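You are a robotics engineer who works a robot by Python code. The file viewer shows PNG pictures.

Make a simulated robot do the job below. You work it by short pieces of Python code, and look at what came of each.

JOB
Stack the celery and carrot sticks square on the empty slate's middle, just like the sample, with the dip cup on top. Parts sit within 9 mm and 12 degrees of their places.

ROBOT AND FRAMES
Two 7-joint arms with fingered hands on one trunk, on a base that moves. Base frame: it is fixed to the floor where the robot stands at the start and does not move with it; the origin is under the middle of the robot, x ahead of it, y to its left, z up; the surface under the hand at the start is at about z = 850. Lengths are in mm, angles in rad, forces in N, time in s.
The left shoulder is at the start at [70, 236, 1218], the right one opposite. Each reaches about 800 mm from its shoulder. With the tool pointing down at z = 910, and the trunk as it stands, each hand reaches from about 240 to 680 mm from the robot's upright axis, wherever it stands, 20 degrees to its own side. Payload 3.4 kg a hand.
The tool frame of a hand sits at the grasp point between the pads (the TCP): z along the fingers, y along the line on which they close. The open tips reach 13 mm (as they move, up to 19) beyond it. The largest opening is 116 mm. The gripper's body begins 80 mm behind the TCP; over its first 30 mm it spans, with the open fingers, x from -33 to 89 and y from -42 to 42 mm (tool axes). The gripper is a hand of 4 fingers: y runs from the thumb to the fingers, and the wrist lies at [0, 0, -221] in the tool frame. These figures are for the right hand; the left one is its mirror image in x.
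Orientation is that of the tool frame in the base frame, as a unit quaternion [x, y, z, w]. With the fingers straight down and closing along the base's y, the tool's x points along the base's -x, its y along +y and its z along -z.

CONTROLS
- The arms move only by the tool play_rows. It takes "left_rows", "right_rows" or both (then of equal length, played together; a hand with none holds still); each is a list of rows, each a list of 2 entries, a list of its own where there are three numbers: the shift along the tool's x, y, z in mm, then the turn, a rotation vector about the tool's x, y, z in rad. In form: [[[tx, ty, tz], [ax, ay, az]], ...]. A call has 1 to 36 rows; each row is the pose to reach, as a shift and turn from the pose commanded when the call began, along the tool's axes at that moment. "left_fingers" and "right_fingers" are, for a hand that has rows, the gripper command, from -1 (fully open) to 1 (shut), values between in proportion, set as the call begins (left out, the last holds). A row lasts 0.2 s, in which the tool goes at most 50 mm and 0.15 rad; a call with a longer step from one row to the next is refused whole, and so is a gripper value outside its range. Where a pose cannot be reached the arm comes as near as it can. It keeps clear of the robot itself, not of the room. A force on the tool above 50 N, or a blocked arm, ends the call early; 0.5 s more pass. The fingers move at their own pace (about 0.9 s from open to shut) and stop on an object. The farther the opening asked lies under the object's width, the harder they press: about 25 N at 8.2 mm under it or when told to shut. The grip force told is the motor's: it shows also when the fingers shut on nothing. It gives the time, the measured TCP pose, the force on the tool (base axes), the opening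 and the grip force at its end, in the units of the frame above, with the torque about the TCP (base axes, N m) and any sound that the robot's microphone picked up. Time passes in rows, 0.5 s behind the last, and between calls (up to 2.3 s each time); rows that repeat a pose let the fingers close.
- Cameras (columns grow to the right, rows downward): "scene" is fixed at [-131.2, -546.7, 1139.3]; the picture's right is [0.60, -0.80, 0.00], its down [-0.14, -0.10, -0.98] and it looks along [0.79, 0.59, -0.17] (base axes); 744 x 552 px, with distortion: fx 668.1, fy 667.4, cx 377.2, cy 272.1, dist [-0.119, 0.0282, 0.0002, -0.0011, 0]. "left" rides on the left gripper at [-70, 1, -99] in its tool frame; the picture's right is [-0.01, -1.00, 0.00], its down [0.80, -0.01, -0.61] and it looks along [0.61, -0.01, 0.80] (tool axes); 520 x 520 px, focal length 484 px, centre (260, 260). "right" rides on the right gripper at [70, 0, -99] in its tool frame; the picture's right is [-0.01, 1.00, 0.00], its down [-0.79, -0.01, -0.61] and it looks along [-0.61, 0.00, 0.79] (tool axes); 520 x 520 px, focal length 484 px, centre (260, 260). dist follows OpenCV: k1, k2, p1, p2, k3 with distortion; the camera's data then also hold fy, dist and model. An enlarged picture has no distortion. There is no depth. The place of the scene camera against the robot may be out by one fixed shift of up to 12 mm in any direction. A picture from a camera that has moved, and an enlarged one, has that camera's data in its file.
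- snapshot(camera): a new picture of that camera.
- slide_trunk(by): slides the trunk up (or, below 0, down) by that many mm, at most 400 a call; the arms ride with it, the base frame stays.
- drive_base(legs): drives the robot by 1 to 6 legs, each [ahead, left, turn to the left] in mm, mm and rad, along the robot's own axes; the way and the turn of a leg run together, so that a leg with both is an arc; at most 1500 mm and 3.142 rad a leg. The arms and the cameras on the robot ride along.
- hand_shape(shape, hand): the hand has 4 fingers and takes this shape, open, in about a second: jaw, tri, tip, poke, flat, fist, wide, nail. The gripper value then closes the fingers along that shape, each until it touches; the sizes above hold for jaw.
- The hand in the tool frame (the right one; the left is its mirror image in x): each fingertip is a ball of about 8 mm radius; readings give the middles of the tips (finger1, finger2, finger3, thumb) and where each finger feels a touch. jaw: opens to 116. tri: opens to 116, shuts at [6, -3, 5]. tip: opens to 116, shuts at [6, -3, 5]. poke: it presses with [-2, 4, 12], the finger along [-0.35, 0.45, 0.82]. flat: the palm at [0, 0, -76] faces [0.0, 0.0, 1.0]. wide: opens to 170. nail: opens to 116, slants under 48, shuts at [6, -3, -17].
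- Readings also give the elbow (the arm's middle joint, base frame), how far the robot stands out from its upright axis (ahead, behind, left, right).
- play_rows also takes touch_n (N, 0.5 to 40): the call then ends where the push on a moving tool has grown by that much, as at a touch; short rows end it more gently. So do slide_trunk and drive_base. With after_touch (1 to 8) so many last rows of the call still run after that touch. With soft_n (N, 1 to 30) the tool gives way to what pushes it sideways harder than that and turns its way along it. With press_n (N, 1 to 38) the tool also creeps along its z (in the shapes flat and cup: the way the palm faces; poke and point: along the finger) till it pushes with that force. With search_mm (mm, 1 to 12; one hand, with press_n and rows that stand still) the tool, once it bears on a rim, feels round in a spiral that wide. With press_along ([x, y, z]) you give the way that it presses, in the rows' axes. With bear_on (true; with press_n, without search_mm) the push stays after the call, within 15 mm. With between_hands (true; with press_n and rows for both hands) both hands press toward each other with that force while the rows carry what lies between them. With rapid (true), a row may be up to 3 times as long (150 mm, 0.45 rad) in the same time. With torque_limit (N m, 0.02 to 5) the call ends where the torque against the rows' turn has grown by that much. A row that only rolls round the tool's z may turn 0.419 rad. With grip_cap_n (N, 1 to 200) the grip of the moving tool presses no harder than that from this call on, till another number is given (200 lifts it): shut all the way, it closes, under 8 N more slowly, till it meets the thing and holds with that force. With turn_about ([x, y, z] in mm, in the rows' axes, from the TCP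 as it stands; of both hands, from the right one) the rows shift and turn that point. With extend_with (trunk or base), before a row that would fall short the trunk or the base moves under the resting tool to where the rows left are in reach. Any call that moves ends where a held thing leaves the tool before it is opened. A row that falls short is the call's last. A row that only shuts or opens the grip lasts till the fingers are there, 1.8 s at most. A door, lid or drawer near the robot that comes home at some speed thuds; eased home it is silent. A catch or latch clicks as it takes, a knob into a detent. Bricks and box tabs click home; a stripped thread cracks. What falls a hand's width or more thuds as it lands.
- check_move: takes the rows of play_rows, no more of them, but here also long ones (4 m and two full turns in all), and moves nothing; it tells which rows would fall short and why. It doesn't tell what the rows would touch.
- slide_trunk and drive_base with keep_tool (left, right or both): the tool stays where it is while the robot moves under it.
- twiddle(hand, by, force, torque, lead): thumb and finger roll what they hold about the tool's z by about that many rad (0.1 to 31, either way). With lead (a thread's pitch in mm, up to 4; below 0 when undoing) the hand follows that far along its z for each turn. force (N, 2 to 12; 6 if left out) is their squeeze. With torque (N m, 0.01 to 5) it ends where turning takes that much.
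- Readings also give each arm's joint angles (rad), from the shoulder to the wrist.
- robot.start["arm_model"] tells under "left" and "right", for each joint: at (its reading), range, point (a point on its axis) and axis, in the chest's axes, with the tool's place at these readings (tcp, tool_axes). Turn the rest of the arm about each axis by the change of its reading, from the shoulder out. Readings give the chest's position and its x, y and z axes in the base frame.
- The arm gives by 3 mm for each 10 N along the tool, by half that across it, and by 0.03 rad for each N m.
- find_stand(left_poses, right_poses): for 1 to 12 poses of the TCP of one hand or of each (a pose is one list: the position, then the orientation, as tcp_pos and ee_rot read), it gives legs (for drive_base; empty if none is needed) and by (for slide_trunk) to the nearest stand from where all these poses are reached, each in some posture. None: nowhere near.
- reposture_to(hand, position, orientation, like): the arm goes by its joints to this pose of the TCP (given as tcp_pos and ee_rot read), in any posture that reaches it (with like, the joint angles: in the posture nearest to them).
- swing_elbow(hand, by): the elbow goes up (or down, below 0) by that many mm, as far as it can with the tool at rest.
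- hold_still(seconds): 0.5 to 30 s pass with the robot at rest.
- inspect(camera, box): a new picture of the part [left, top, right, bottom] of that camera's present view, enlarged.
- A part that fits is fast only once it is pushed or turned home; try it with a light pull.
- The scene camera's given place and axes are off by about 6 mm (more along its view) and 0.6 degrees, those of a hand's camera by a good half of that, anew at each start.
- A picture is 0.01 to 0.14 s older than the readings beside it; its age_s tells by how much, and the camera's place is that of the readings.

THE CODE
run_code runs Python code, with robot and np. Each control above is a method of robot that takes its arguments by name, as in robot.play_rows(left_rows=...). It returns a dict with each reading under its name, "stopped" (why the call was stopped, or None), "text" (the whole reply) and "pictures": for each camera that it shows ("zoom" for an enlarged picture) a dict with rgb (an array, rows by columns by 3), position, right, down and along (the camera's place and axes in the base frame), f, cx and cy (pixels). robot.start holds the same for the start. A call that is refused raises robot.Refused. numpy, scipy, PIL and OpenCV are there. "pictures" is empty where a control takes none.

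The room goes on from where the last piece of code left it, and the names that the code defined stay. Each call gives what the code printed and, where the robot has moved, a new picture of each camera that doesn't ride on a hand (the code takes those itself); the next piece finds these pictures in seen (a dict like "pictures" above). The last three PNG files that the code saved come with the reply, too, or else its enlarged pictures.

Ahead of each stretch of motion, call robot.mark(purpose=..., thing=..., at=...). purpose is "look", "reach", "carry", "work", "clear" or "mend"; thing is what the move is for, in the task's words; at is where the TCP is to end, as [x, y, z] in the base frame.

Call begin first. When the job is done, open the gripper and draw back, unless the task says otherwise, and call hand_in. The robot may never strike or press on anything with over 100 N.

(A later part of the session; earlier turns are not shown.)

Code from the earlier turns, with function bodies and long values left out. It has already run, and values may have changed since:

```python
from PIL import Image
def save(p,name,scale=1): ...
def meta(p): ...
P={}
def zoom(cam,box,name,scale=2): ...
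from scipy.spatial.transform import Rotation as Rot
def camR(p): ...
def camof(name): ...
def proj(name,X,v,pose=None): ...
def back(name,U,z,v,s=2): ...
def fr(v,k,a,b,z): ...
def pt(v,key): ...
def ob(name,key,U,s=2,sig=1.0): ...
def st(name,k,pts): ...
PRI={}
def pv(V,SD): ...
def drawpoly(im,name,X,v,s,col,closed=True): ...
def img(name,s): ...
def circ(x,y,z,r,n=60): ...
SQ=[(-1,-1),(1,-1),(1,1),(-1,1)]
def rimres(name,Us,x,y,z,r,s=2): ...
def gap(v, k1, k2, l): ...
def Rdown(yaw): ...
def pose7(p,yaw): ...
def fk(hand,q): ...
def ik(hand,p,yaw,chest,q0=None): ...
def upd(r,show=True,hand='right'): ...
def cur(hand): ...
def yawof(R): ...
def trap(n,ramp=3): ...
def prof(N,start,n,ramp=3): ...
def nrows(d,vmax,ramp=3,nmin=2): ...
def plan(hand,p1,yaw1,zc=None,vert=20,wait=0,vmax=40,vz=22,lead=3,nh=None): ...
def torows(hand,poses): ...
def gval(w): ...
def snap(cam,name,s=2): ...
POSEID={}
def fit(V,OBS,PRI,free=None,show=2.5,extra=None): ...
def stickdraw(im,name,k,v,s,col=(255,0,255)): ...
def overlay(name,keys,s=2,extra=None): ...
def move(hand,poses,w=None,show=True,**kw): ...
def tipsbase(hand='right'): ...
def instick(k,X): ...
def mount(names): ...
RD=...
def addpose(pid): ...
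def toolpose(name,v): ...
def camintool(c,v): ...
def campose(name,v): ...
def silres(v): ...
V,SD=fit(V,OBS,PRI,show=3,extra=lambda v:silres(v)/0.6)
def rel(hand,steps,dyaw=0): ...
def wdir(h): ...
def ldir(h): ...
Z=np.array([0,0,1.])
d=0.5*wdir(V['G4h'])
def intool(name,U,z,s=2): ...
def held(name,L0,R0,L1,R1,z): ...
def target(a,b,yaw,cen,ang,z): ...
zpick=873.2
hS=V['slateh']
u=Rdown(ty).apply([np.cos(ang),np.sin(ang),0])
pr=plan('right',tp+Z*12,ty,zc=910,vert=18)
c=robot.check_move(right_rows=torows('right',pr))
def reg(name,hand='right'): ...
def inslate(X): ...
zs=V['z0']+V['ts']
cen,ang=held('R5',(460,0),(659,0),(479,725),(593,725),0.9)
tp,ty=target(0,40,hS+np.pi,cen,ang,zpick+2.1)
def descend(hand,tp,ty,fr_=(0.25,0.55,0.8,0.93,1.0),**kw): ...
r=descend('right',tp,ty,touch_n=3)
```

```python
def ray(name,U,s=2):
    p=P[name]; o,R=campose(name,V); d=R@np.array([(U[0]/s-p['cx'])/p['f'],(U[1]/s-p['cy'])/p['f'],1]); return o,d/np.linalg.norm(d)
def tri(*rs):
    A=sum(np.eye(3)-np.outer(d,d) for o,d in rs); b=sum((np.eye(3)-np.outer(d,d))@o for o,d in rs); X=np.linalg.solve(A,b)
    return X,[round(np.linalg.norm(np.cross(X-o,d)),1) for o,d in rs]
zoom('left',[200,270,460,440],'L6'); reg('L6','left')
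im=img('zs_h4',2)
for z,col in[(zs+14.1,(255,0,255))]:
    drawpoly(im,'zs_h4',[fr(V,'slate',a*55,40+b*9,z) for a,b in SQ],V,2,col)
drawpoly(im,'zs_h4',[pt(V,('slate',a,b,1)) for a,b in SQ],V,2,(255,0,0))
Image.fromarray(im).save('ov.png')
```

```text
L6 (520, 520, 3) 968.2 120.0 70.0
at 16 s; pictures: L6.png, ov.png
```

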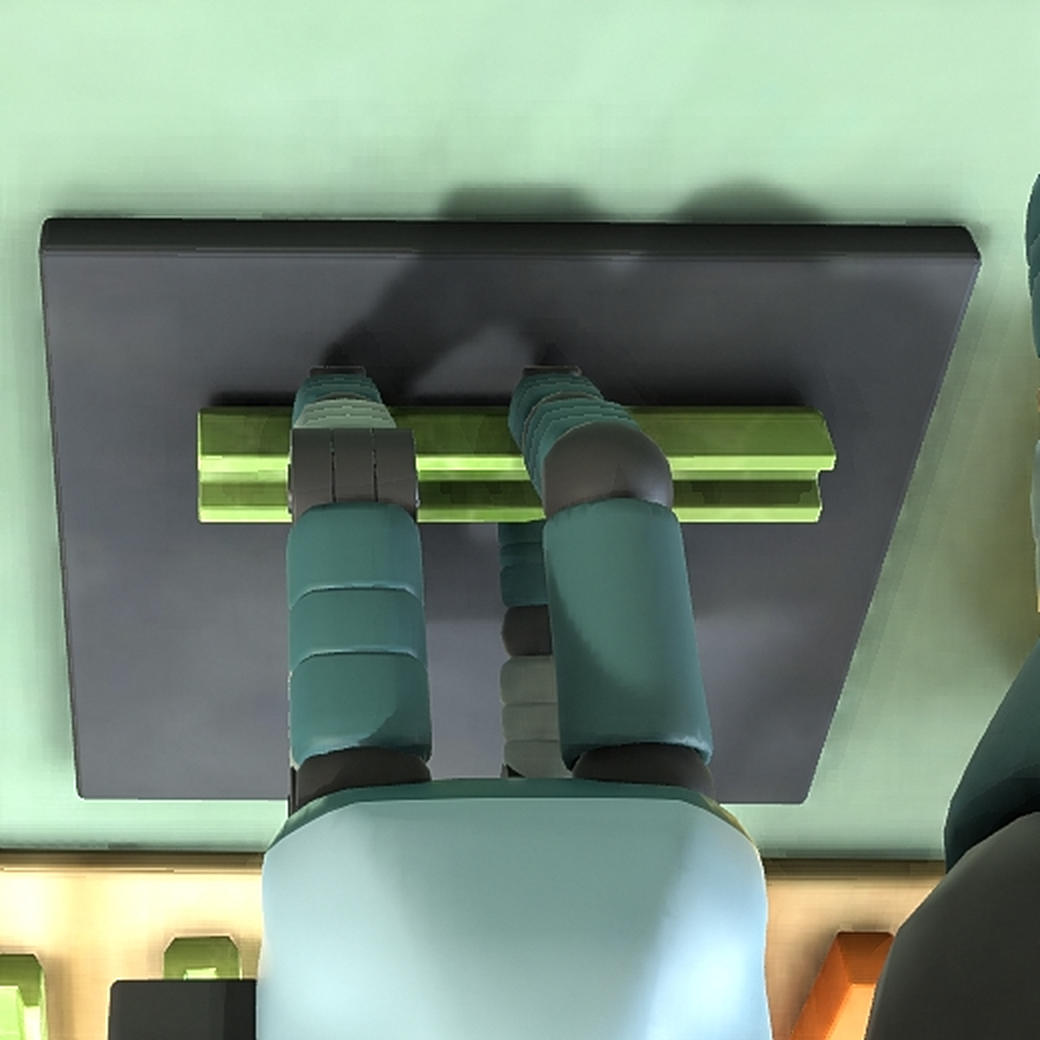

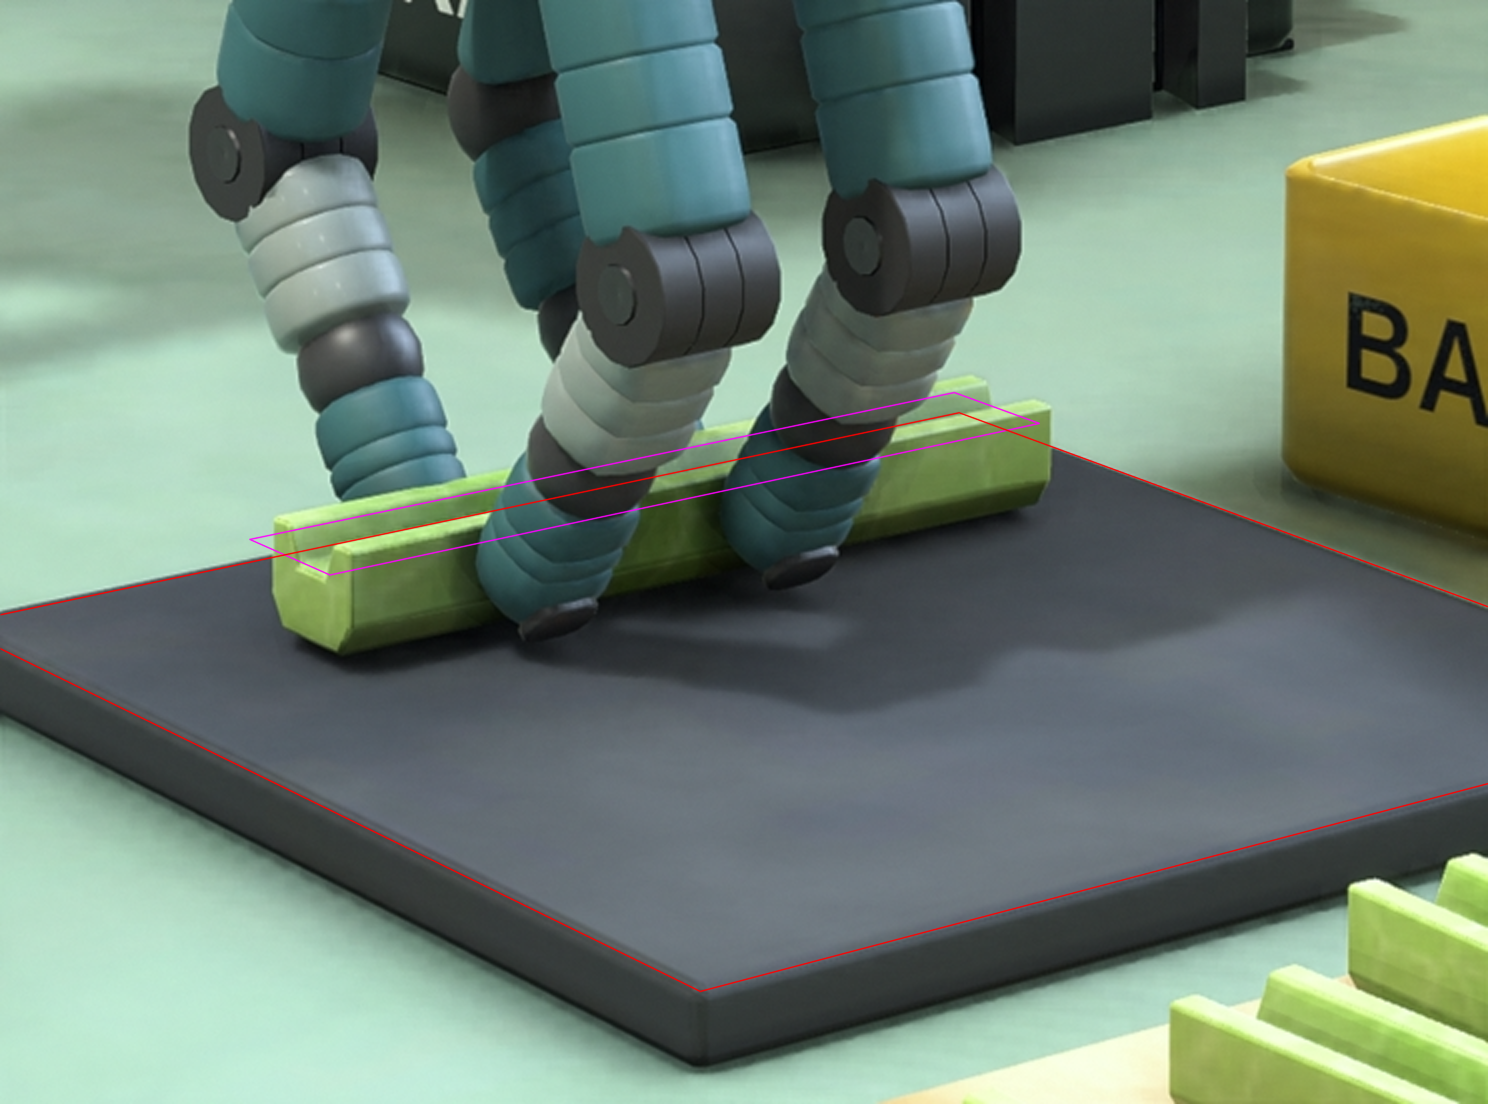

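```python
def locL(name,corners):
    """localise the left camera on the slate's top corners {(a,b):pixel}"""
    global V
    pid=POSEID[name]; addpose(pid)
    obs=[(name,('slate',a,b,1),np.array(U)/2,1.0) for (a,b),U in corners.items()]
    ks=[pid+t+str(i) for t in 'tr' for i in range(3)]
    V,_=fit(V,obs,PRI,free=ks)
locL('L6',{(-1,1):(39,250),(1,1):(982,258),(1,-1):(805,804),(-1,-1):(77,799)})
X=[]
for Us,Ul in[((274,516),(197,457)),((351,546),(198,522)),((1051,403),(819,522)),((975,375),(836,456))]:
    x,e=tri(ray('zs_h4',Us),ray('L6',Ul)); X.append(x); print(inslate(x),e)
m=inslate(np.mean(X,0))[0]; print(m,'gap',m[2]-zs-14.2)
```

```text
rms 0.413956128482759
[[-52.6  47.5 877.3]] [np.float64(0.2), np.float64(0.2)]
[[-52.4  30.8 877.4]] [np.float64(0.3), np.float64(0.3)]
[[ 57.4  31.5 876.6]] [np.float64(0.0), np.float64(0.0)]
[[ 57.4  48.  876.4]] [np.float64(0.3), np.float64(0.3)]
[  2.4  39.5 876.9] gap 2.4031464693556934
at 16 s; pictures: none, as the robot has not moved
```

```python
d=-2.3*wdir(hS)+0.4*ldir(hS)
robot.mark(purpose='carry',thing='celery stick',at=(cur('right')[0]+d-2.8*Z).tolist())
r=move('right',rel('right',[0.7*d-Z*1.2,d-Z*2.1,d-Z*2.8]),touch_n=3)
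zoom('scene',[300,310,430,410],'zs_h5')
im=img('zs_h5',2); drawpoly(im,'zs_h5',[fr(V,'slate',a*55,40+b*9,zs+14.1) for a,b in SQ],V,2,(255,0,255)); Image.fromarray(im).save('zs_h5.png')
```

```text
right t 16.6 stopped None pos [561.3  20.9 873.5] yaw/tilt [ 2.897e+00 -0.000e+00  2.000e-03] F [0.6, -0.9, 1.6] w 14.6 gf 10.3 
 tips [[19.3, 15.9, 4.5], [-19.1, 14.0, 4.1], [-19.1, -14.0, 3.9], [18.6, -14.5, 3.8]] q [1.19, 0.077, -1.396, 1.145, -1.977, 1.534, -0.284]
right_touch: [[18.5, 9.7, 4.4], [-18.3, 8.9, 3.7], [-19.0, -8.6, 3.4], [17.7, -8.4, 4.3]] | right joints allow a turn about the tool's z of: [3.665, -2.618] | robot x, y, heading: [59.1, 0.7, 0.007] | chest position: [58.9, 1.2, 1215.1]
zs_h5 (552, 744, 3) 3650.7 438.9 -207.7
at 17 s; pictures: scene, zs_h5.png
```

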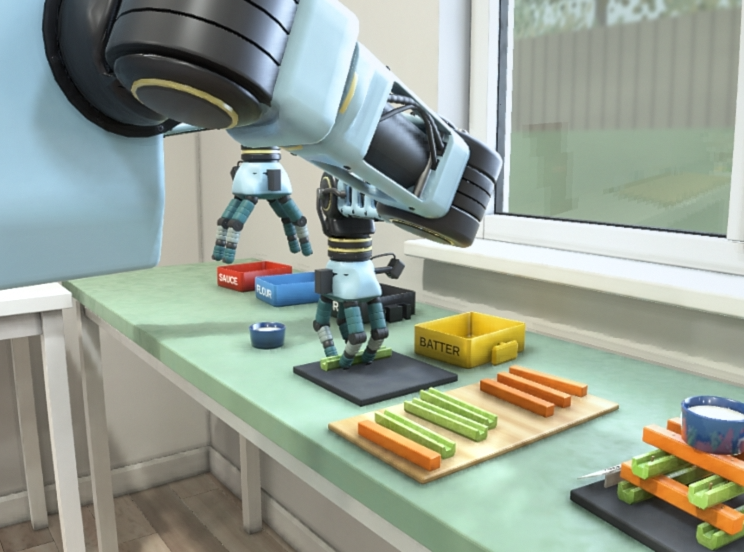

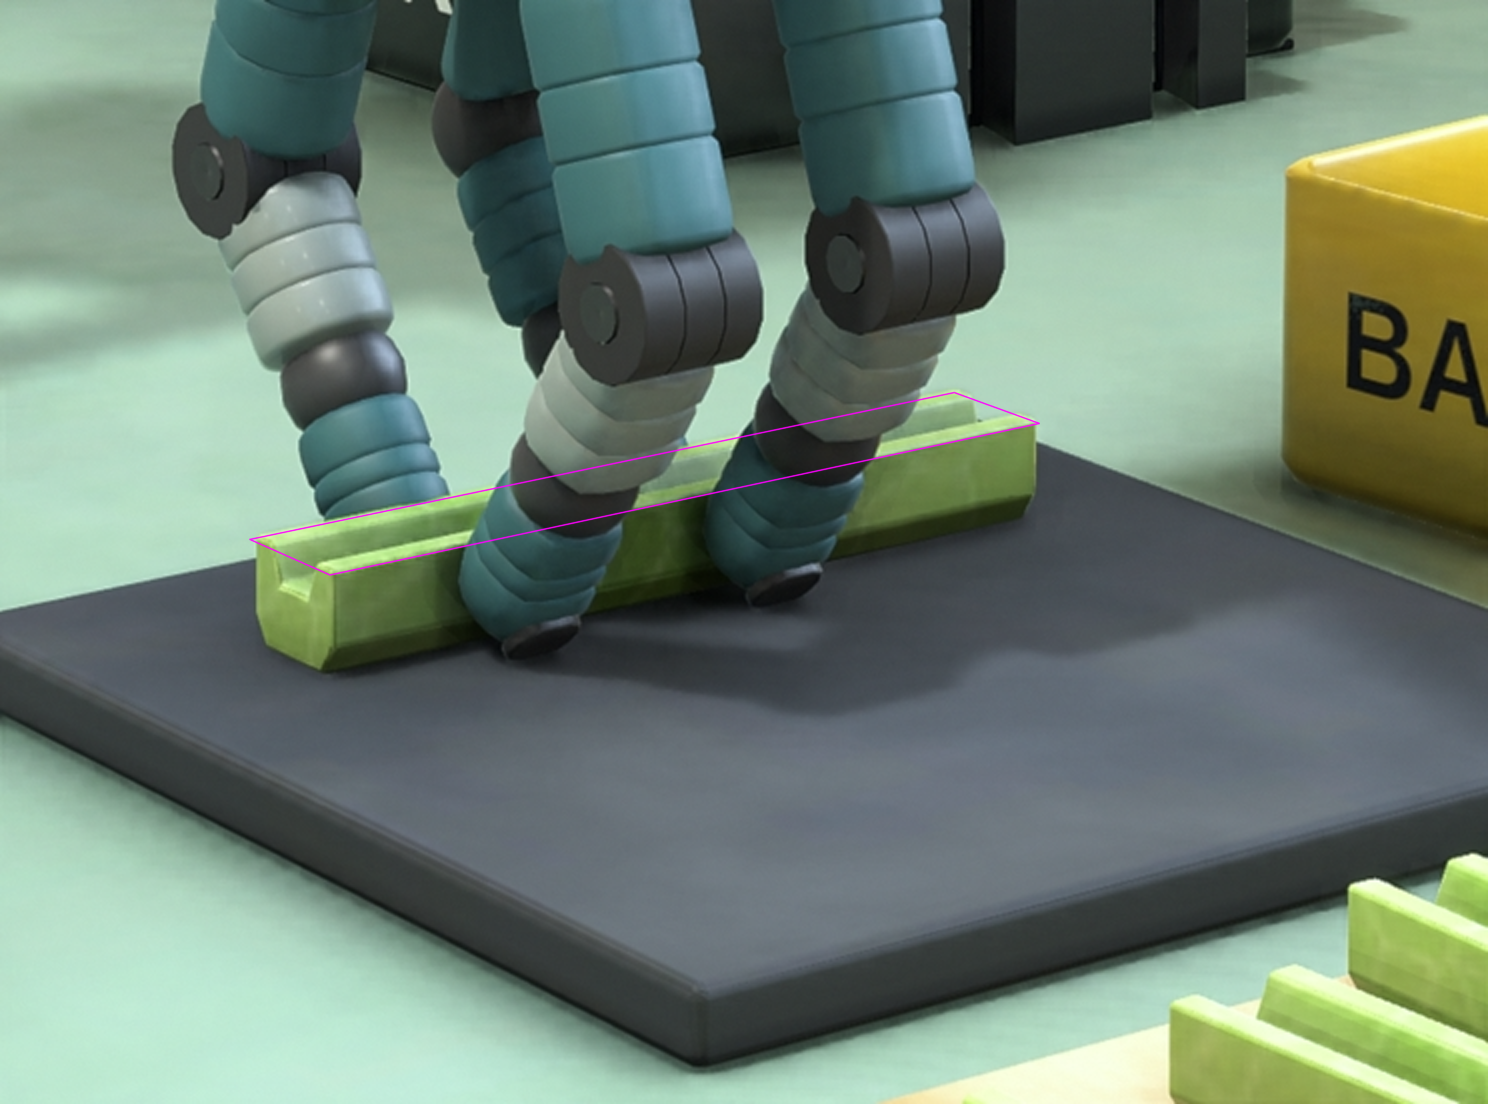

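```python
def release_and_go(p1,yaw1,zc,w,thing_old,thing_new,shift=None,vert=16):
    pr=plan('right',p1,yaw1,zc=zc,vert=vert,wait=2)
    if shift is not None:
        n=len(pr); pr=[(p+shift*(1 if i<5 else max(0,1-(i-4)/(n-6))),R) for i,(p,R) in enumerate(pr)]
    c=robot.check_move(right_rows=torows('right',pr))
    assert 'every row' in c['text'],c['text']
    robot.mark(purpose='reach',thing='%s (after letting go of the %s)'%(thing_new,thing_old),at=[float(x) for x in p1])
    return move('right',pr,w=w)
g=fr(V,'G3',1.2,22,887)
release_and_go(g,V['G3h']+np.pi/2,905,26,'placed celery stick','next celery stick')
snap('right','R7'); reg('R7'); overlay('R7',['G1','G2','G3','C2']); print(instick('G3',tipsbase()))
zoom('left',[200,270,460,440],'L7')
```

```text
right t 22.2 stopped None pos [ 507.1 -166.2  886.1] yaw/tilt [ 1.264e+00 -2.000e-03  1.000e-03] F [0.3, 0.0, -0.3] w 26.2 gf 0.1 
 tips [[19.2, 20.9, 4.0], [-19.6, 20.8, 3.6], [-19.2, -21.1, 4.3], [18.9, -20.4, 4.6]] q [0.916, 0.737, -1.122, 1.824, -2.035, 1.656, 1.265]
right joints allow a turn about the tool's z of: [1.92, -4.363] | robot x, y, heading: [59.1, 0.7, 0.007] | chest position: [59.0, 0.8, 1217.1]
[[-19.7   2.8 882. ]
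 [-19.4  41.6 882.5]
 [ 22.5  41.  881.9]
 [ 21.6   2.9 881.5]]
L7 (520, 520, 3) 968.2 120.0 70.0
at 22 s; pictures: scene, R7.png, L7.png
```

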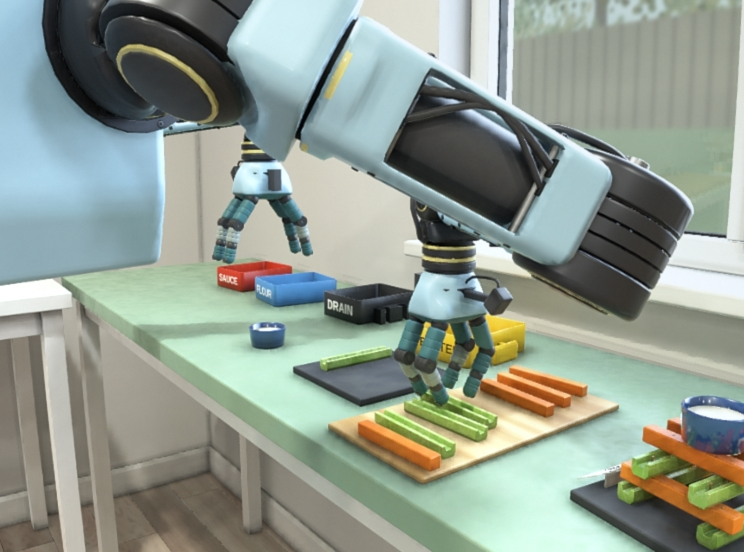

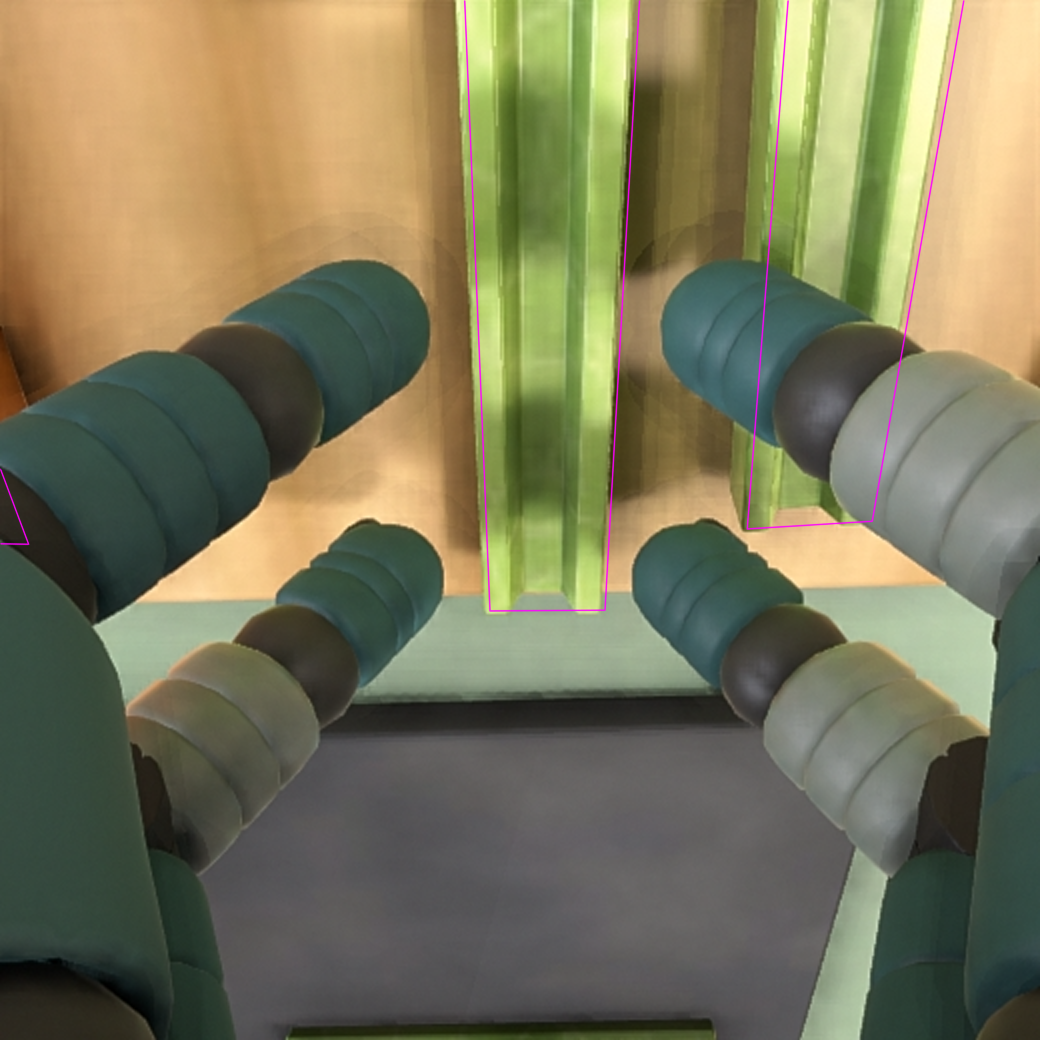

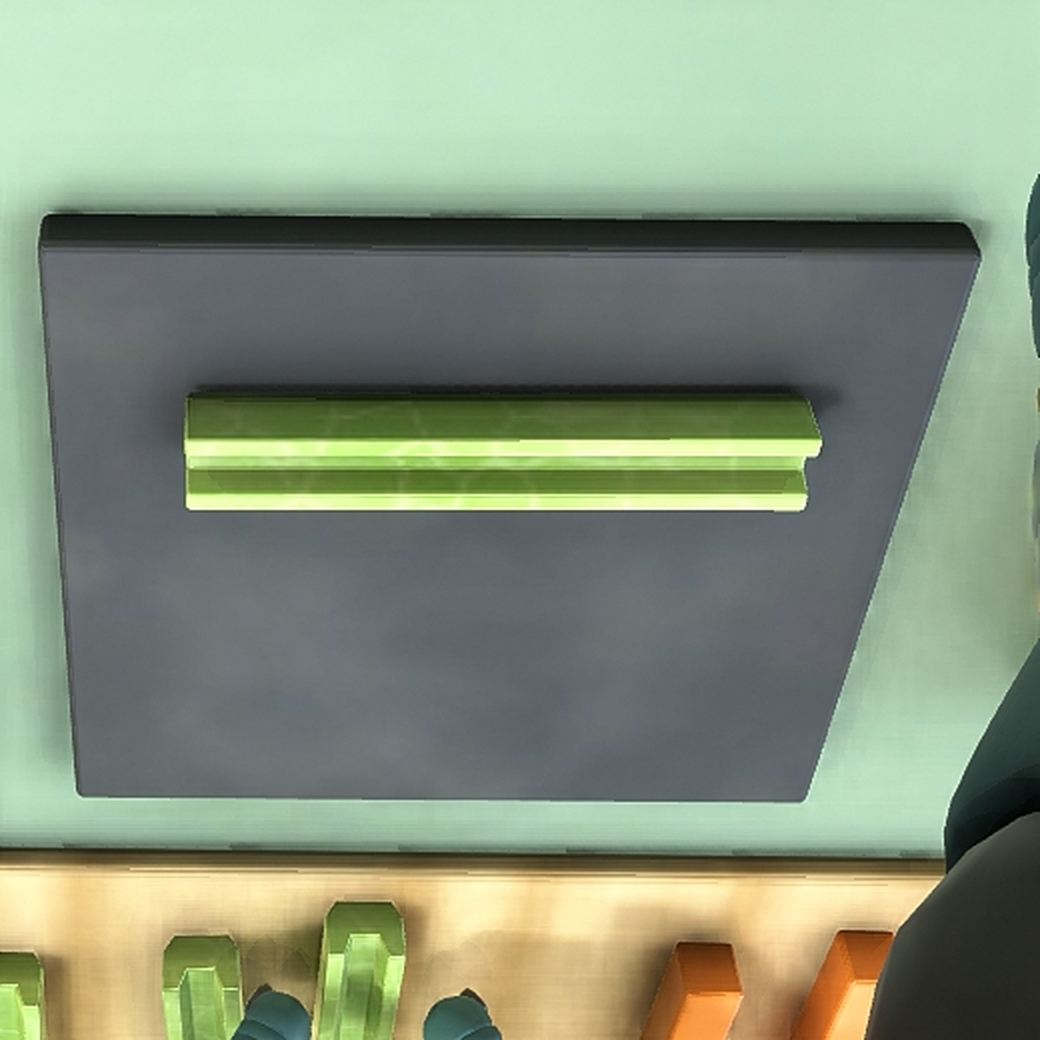

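```python
wv=wdir(V['G3h'])
robot.mark(purpose='reach',thing='celery stick',at=(cur('right')[0]+3.2*wv-13.5*Z).tolist())
r=move('right',rel('right',[a*wv-z*Z for a,z in[(0.5,1.5),(0.7,5),(0.7,8.5),(1.9,10.8),(3.0,12.6),(3.2,13.5)]],dyaw=0.004),w=21,touch_n=6)
snap('right','R8')
if r['stopped'] is None:
    r=move('right',rel('right',[[0,0,0]]),w=0,grip_cap_n=10)
snap('right','R9'); reg('R9'); overlay('R9',['G2','G3']); zoom('scene',[395,335,525,445],'zs_h6')
```

```text
right t 23.7 stopped None pos [ 510.5 -166.2  872.3] yaw/tilt [1.271 0.003 0.   ] F [-0.2, -1.4, 0.8] w 21.1 gf 0.0 
 tips [[19.0, 18.0, 5.0], [-18.4, 19.2, 3.1], [-19.1, -18.9, 4.8], [18.7, -19.6, 5.5]] q [0.902, 0.723, -1.138, 1.787, -2.053, 1.628, 1.241]
right_touch: [-, -, -, [18.9, -20.2, 14.1]] | right joints allow a turn about the tool's z of: [2.094, -4.363] | robot x, y, heading: [59.1, 0.7, 0.007] | chest position: [59.0, 0.8, 1217.2]
right t 24.8 stopped None pos [ 510.8 -166.1  871.8] yaw/tilt [1.271 0.003 0.   ] F [0.9, 0.2, 0.0] w 14.6 gf 9.8 
 tips [[18.9, 14.2, 3.8], [-19.4, 14.1, 3.7], [-19.5, -13.7, 4.2], [19.5, -13.4, 4.0]] q [0.902, 0.723, -1.138, 1.787, -2.054, 1.627, 1.241]
left_mean force: [0.02, 0.19, 0.04] | right_mean force: [0.17, -0.27, 1.17] | right_touch: [[19.8, 9.0, 5.2], [-18.8, 8.4, 4.8], [-18.8, -8.1, 3.4], [18.7, -8.6, 4.1]] | right joints allow a turn about the tool's z of: [2.094, -4.363] | robot x, y, heading: [59.1, 0.7, 0.007] | chest position: [59.1, 0.8, 1217.1]
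zs_h6 (552, 744, 3) 3275.4 -39.5 -309.2
at 25 s; pictures: scene, R8.png, R9.png, zs_h6.png
```

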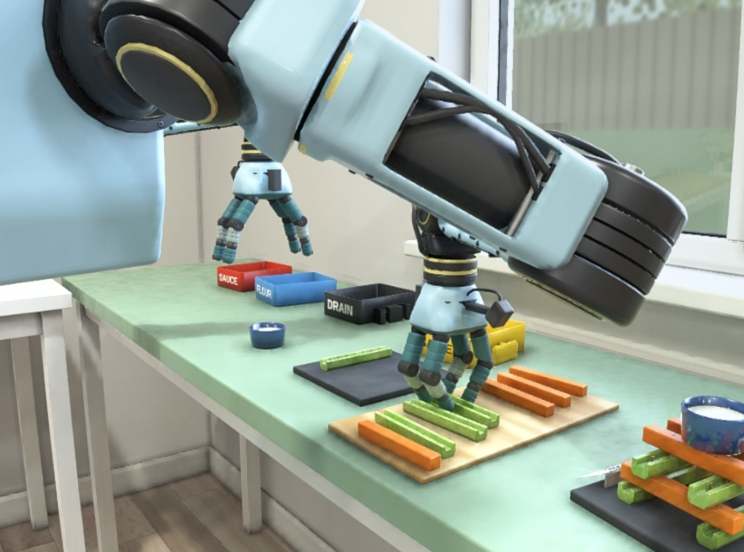

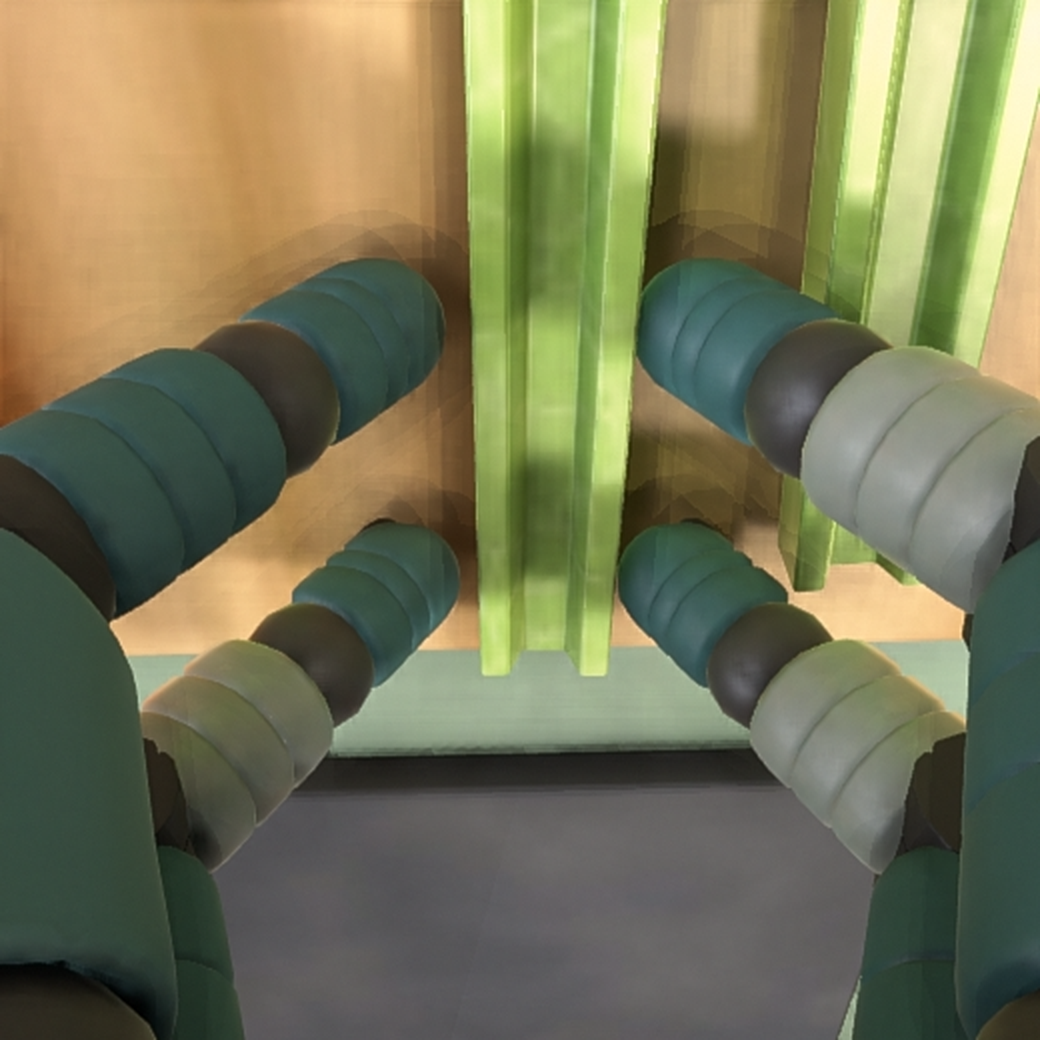

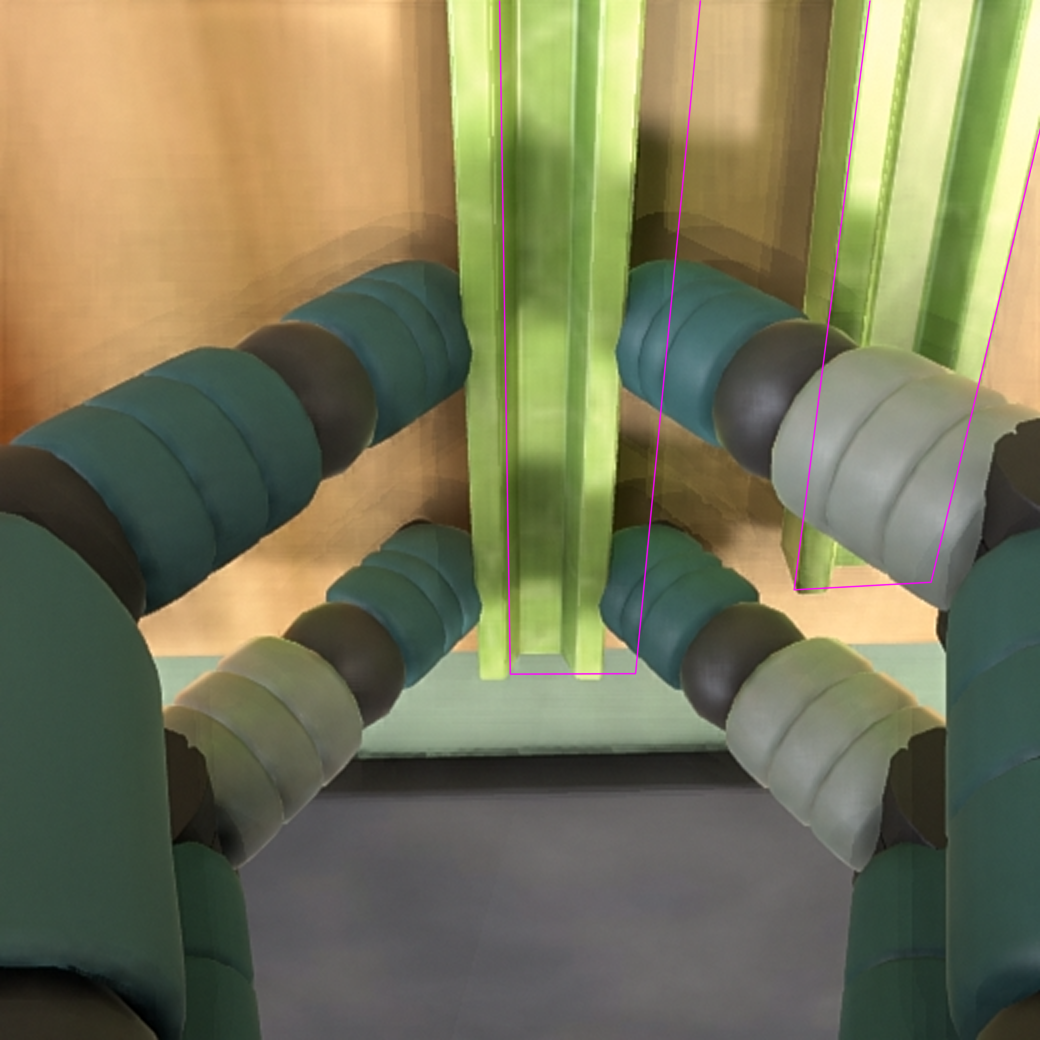

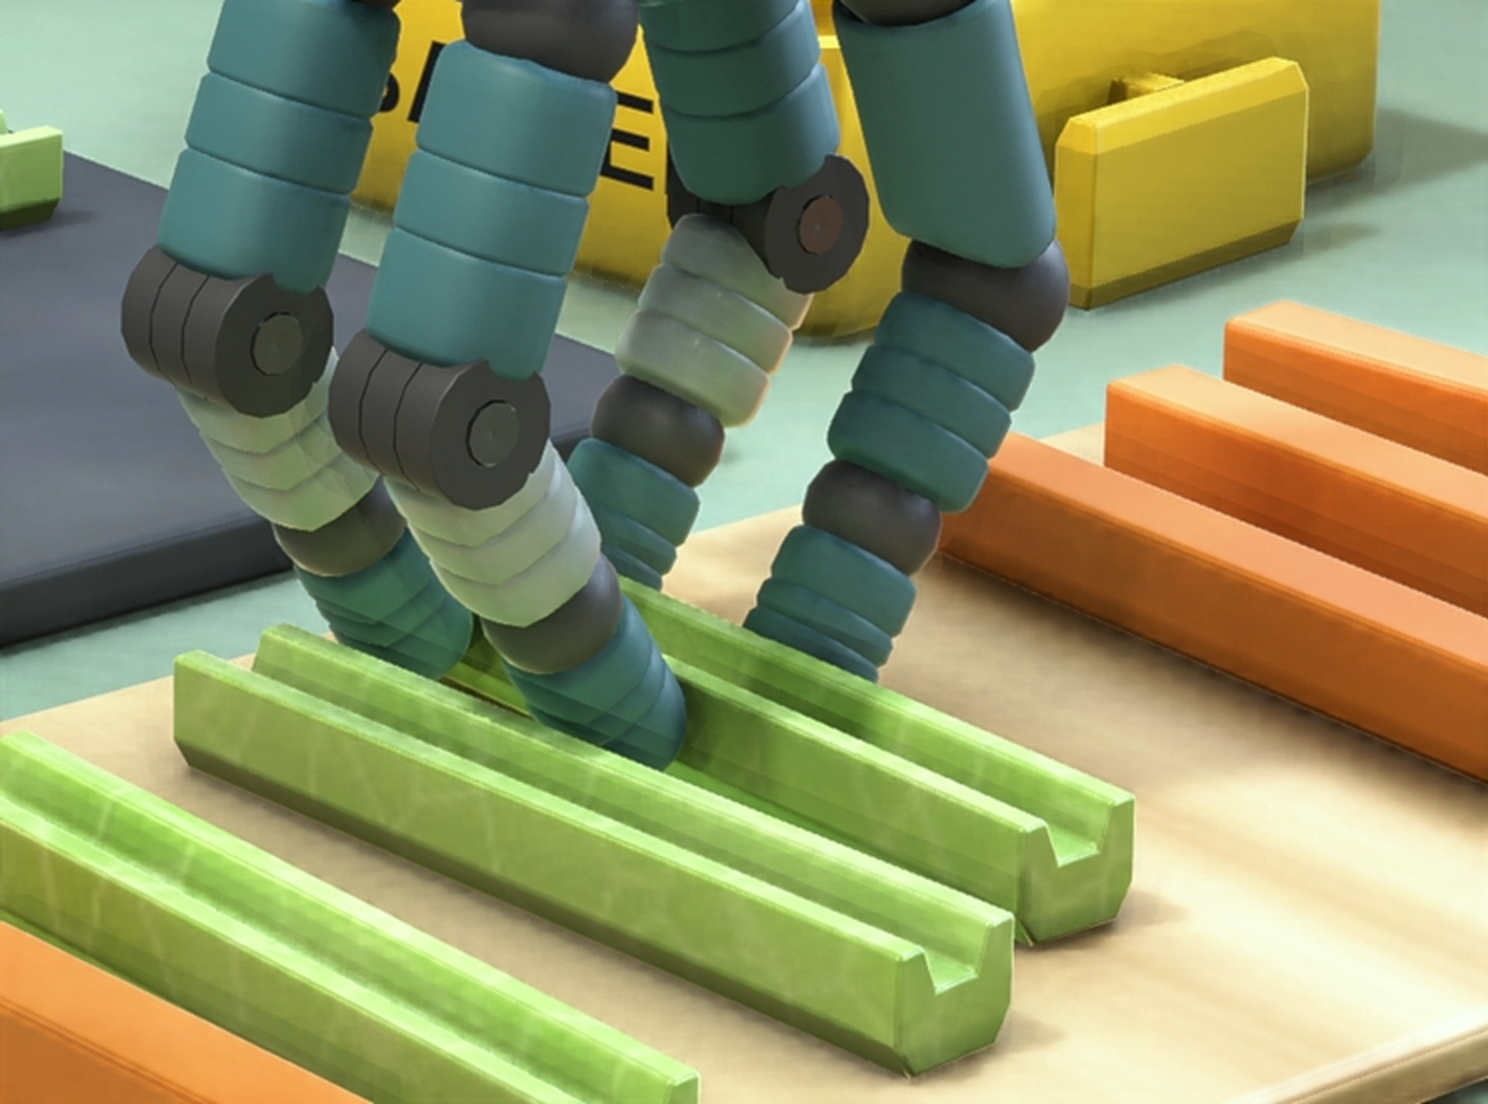

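```python
for z in(-0.5,-1.0,-1.5): cen,ang=held('R9',(447,0),(646,0),(479,679),(602,679),z)
cen,ang=held('R9',(447,0),(646,0),(479,679),(602,679),-1.0)
tp,ty=target(0,-40,hS+np.pi,cen,ang,873.4); print(tp,ty)
def carry(tp,ty,zc,thing,hov=10,vert=18):
    pr=plan('right',tp+Z*hov,ty,zc=zc,vert=vert)
    c=robot.check_move(right_rows=torows('right',pr)); assert 'every row' in c['text'],c['text']
    robot.mark(purpose='carry',thing=thing,at=tp.tolist()); return move('right',pr)
carry(tp,ty,908,'celery stick')
snap('right','R10'); reg('R10')
def sceneov(name,box,rects):
    zoom('scene',box,name); im=img(name,2)
    for X in rects: drawpoly(im,name,X,V,2,(255,0,255))
    Image.fromarray(im).save(name+'.png')
def rect(a,b,la,lb,z): return [fr(V,'slate',a+i*la/2,b+j*lb/2,z) for i,j in SQ]
sceneov('zs_h7',[315,315,445,415],[rect(0,-40,110,18,cur('right')[0][2]+1.0)])
zoom('left',[200,270,460,440],'L10'); reg('L10','left')
```

```text
widths 17.5 17.4 centre [21.8  0.2 -0.5] ang -0.0
widths 17.4 17.3 centre [22.4  0.2 -1. ] ang -0.0
widths 17.3 17.2 centre [22.9  0.2 -1.5] ang -0.0
widths 17.4 17.3 centre [22.4  0.2 -1. ] ang -0.0
[530.33432918 -53.43392233 873.4       ] 2.8727035005546053
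right t 28.7 stopped None pos [530.  -52.2 883.9] yaw/tilt [ 2.869e+00 -2.000e-03  2.000e-03] F [-0.3, -0.5, 0.3] w 14.7 gf 10.3 
 tips [[18.9, 14.2, 3.8], [-18.8, 15.2, 3.4], [-19.5, -13.7, 4.2], [19.5, -13.4, 4.0]] q [1.131, 0.391, -1.36, 1.546, -1.981, 1.588, -0.19]
right_touch: [[19.4, 7.8, 4.4], [-18.8, 8.8, 3.5], [-18.9, -8.5, 4.3], [18.6, -7.4, 4.6]] | right joints allow a turn about the tool's z of: [3.665, -2.793] | robot x, y, heading: [59.1, 0.7, 0.007] | chest position: [59.2, 1.3, 1217.1]
zs_h7 (552, 744, 3) 3647.5 356.0 -234.6
L10 (520, 520, 3) 968.2 120.0 70.0
at 29 s; pictures: scene, R10.png, zs_h7.png, L10.png
```

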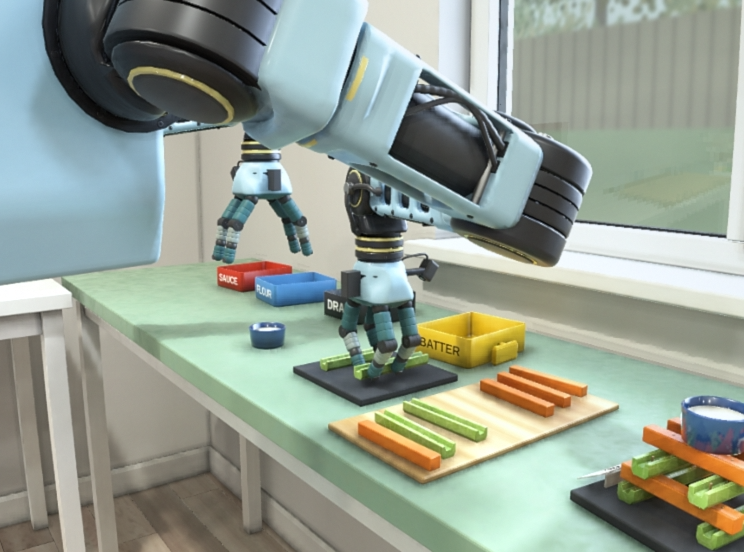

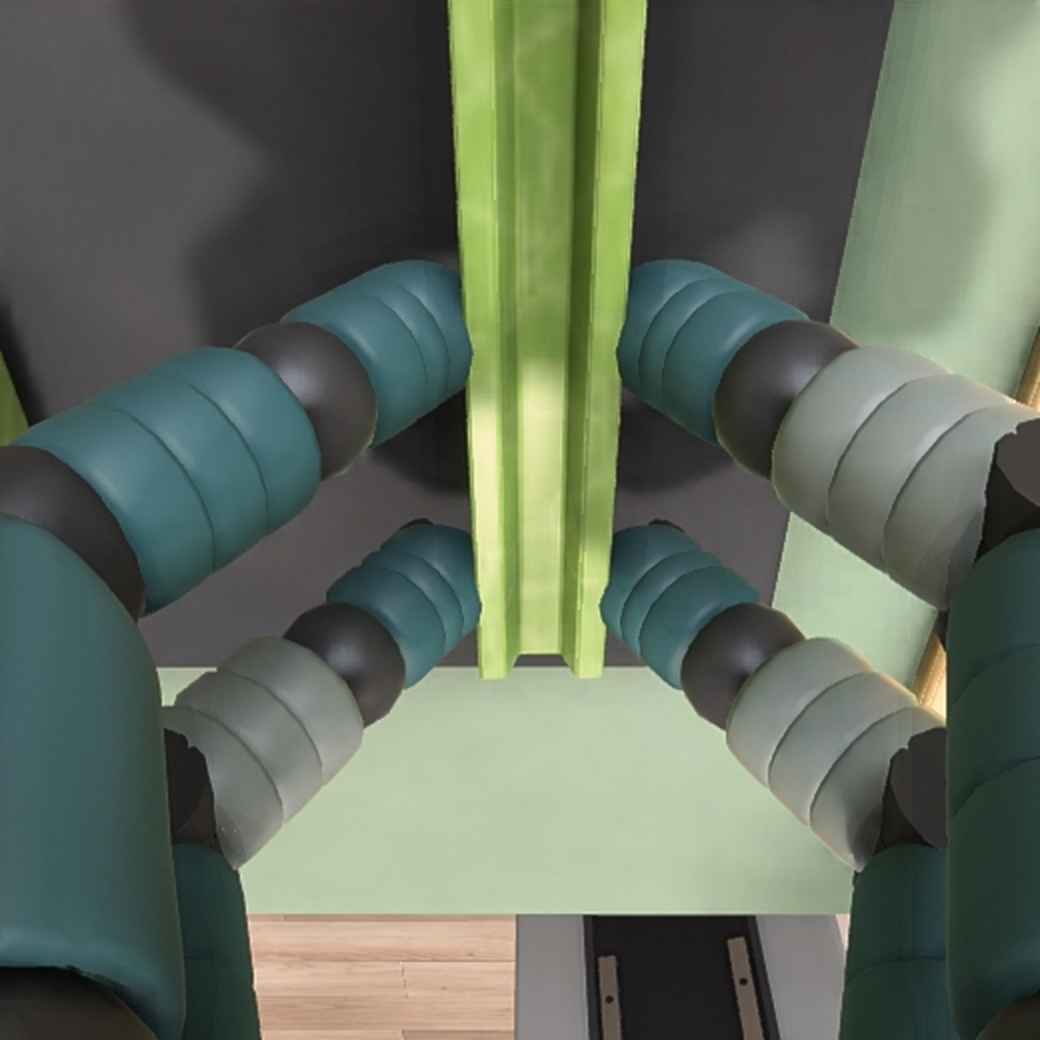

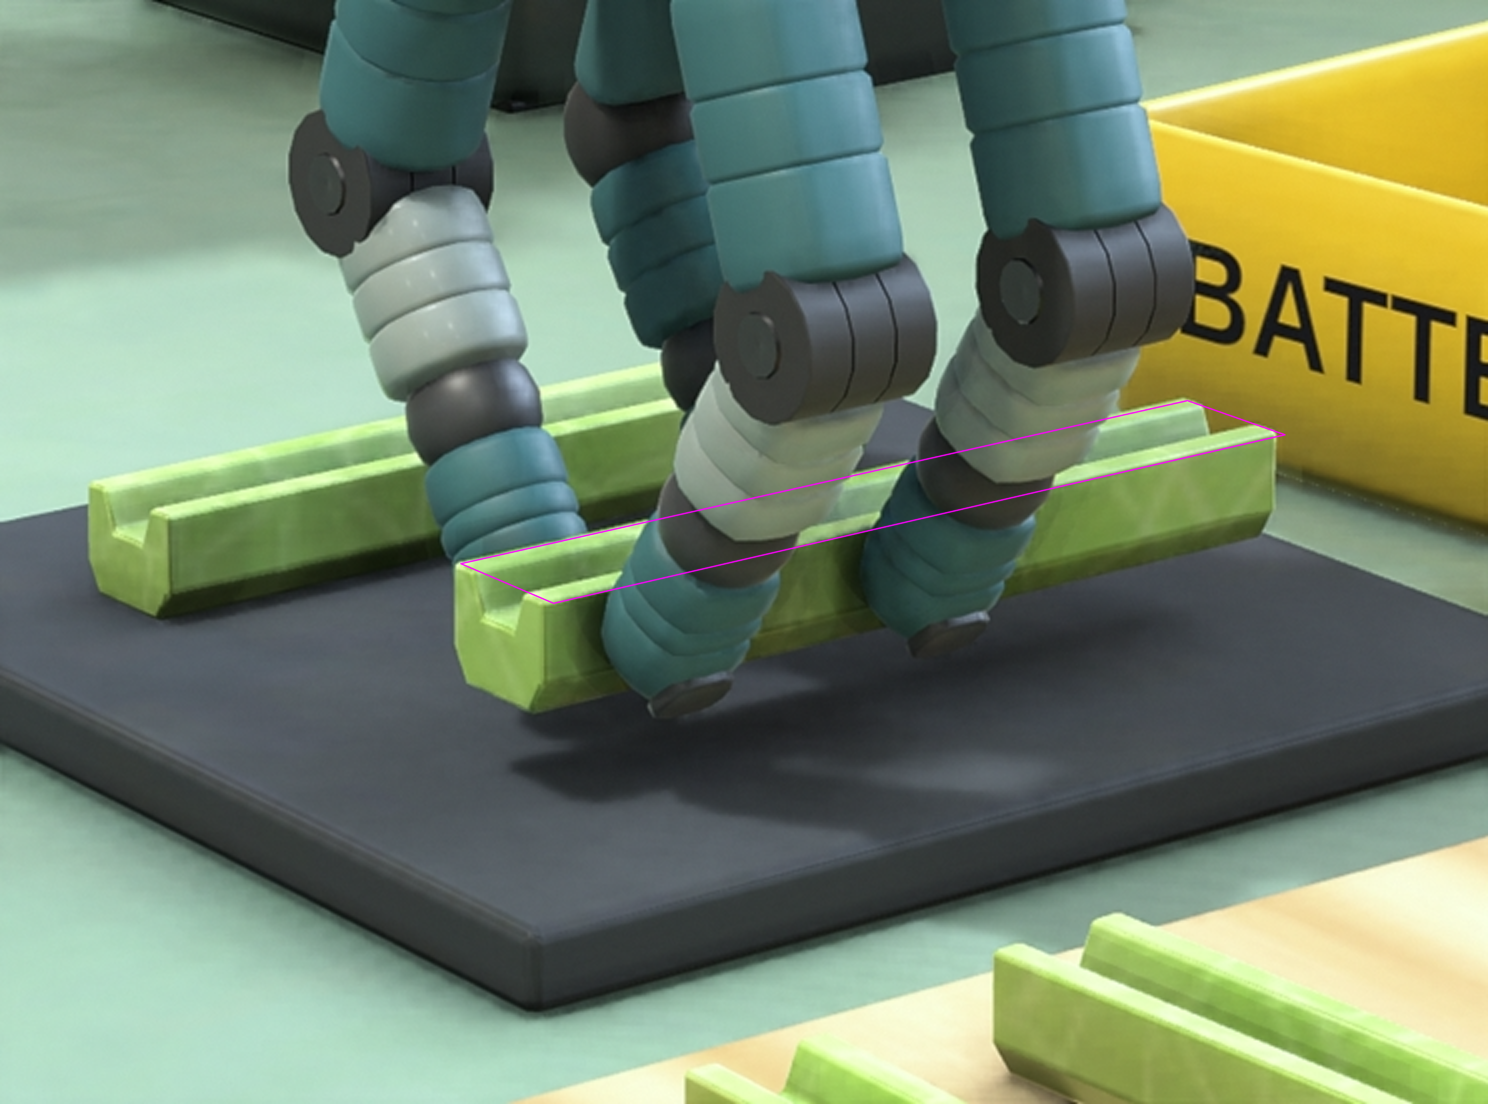

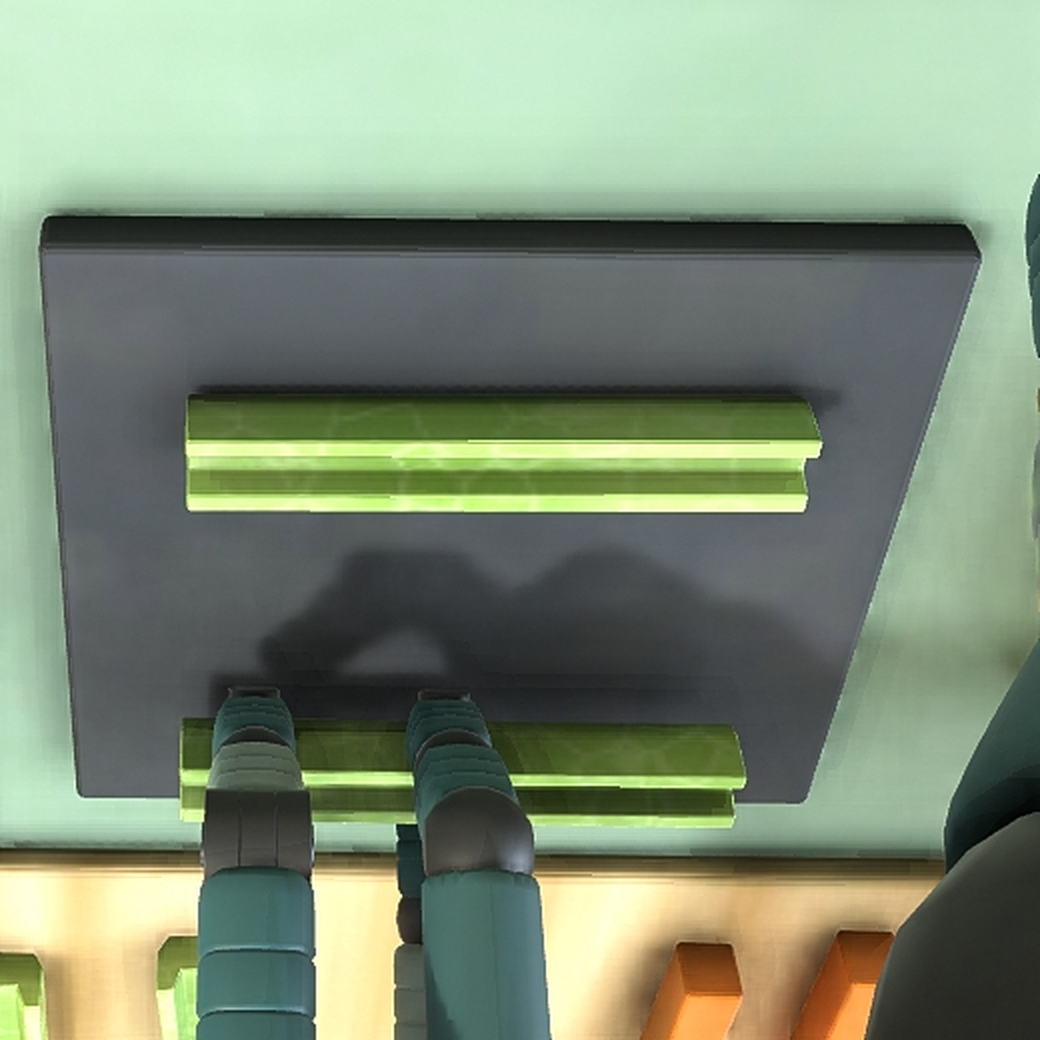

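```python
robot.mark(purpose='carry',thing='celery stick',at=tp.tolist())
tp2=tp+0.5*wdir(hS)+0.5*ldir(hS)*0; tp2[2]=873.2
r=descend('right',tp2,ty,touch_n=3)
sceneov('zs_h8',[315,315,445,415],[rect(0,-40,110,18,zs+14.1),rect(0,40,110,18,zs+14.1)])
```

```text
right t 30.1 stopped None pos [530.1 -55.1 872.5] yaw/tilt [ 2.871e+00 -2.000e-03 -0.000e+00] F [0.3, 0.5, 0.7] w 14.7 gf 10.2 
 tips [[18.9, 14.2, 3.8], [-18.8, 15.2, 3.4], [-19.5, -13.7, 4.2], [19.5, -13.4, 4.0]] q [1.119, 0.391, -1.37, 1.531, -1.991, 1.567, -0.202]
right_touch: [[19.0, 8.7, 4.3], [-19.1, 8.5, 4.8], [-19.3, -9.0, 4.0], [18.8, -8.1, 3.8]] | right joints allow a turn about the tool's z of: [3.665, -2.793] | robot x, y, heading: [59.1, 0.7, 0.007] | chest position: [59.8, 1.7, 1218.5]
zs_h8 (552, 744, 3) 3647.5 356.0 -234.6
at 30 s; pictures: scene, zs_h8.png
```

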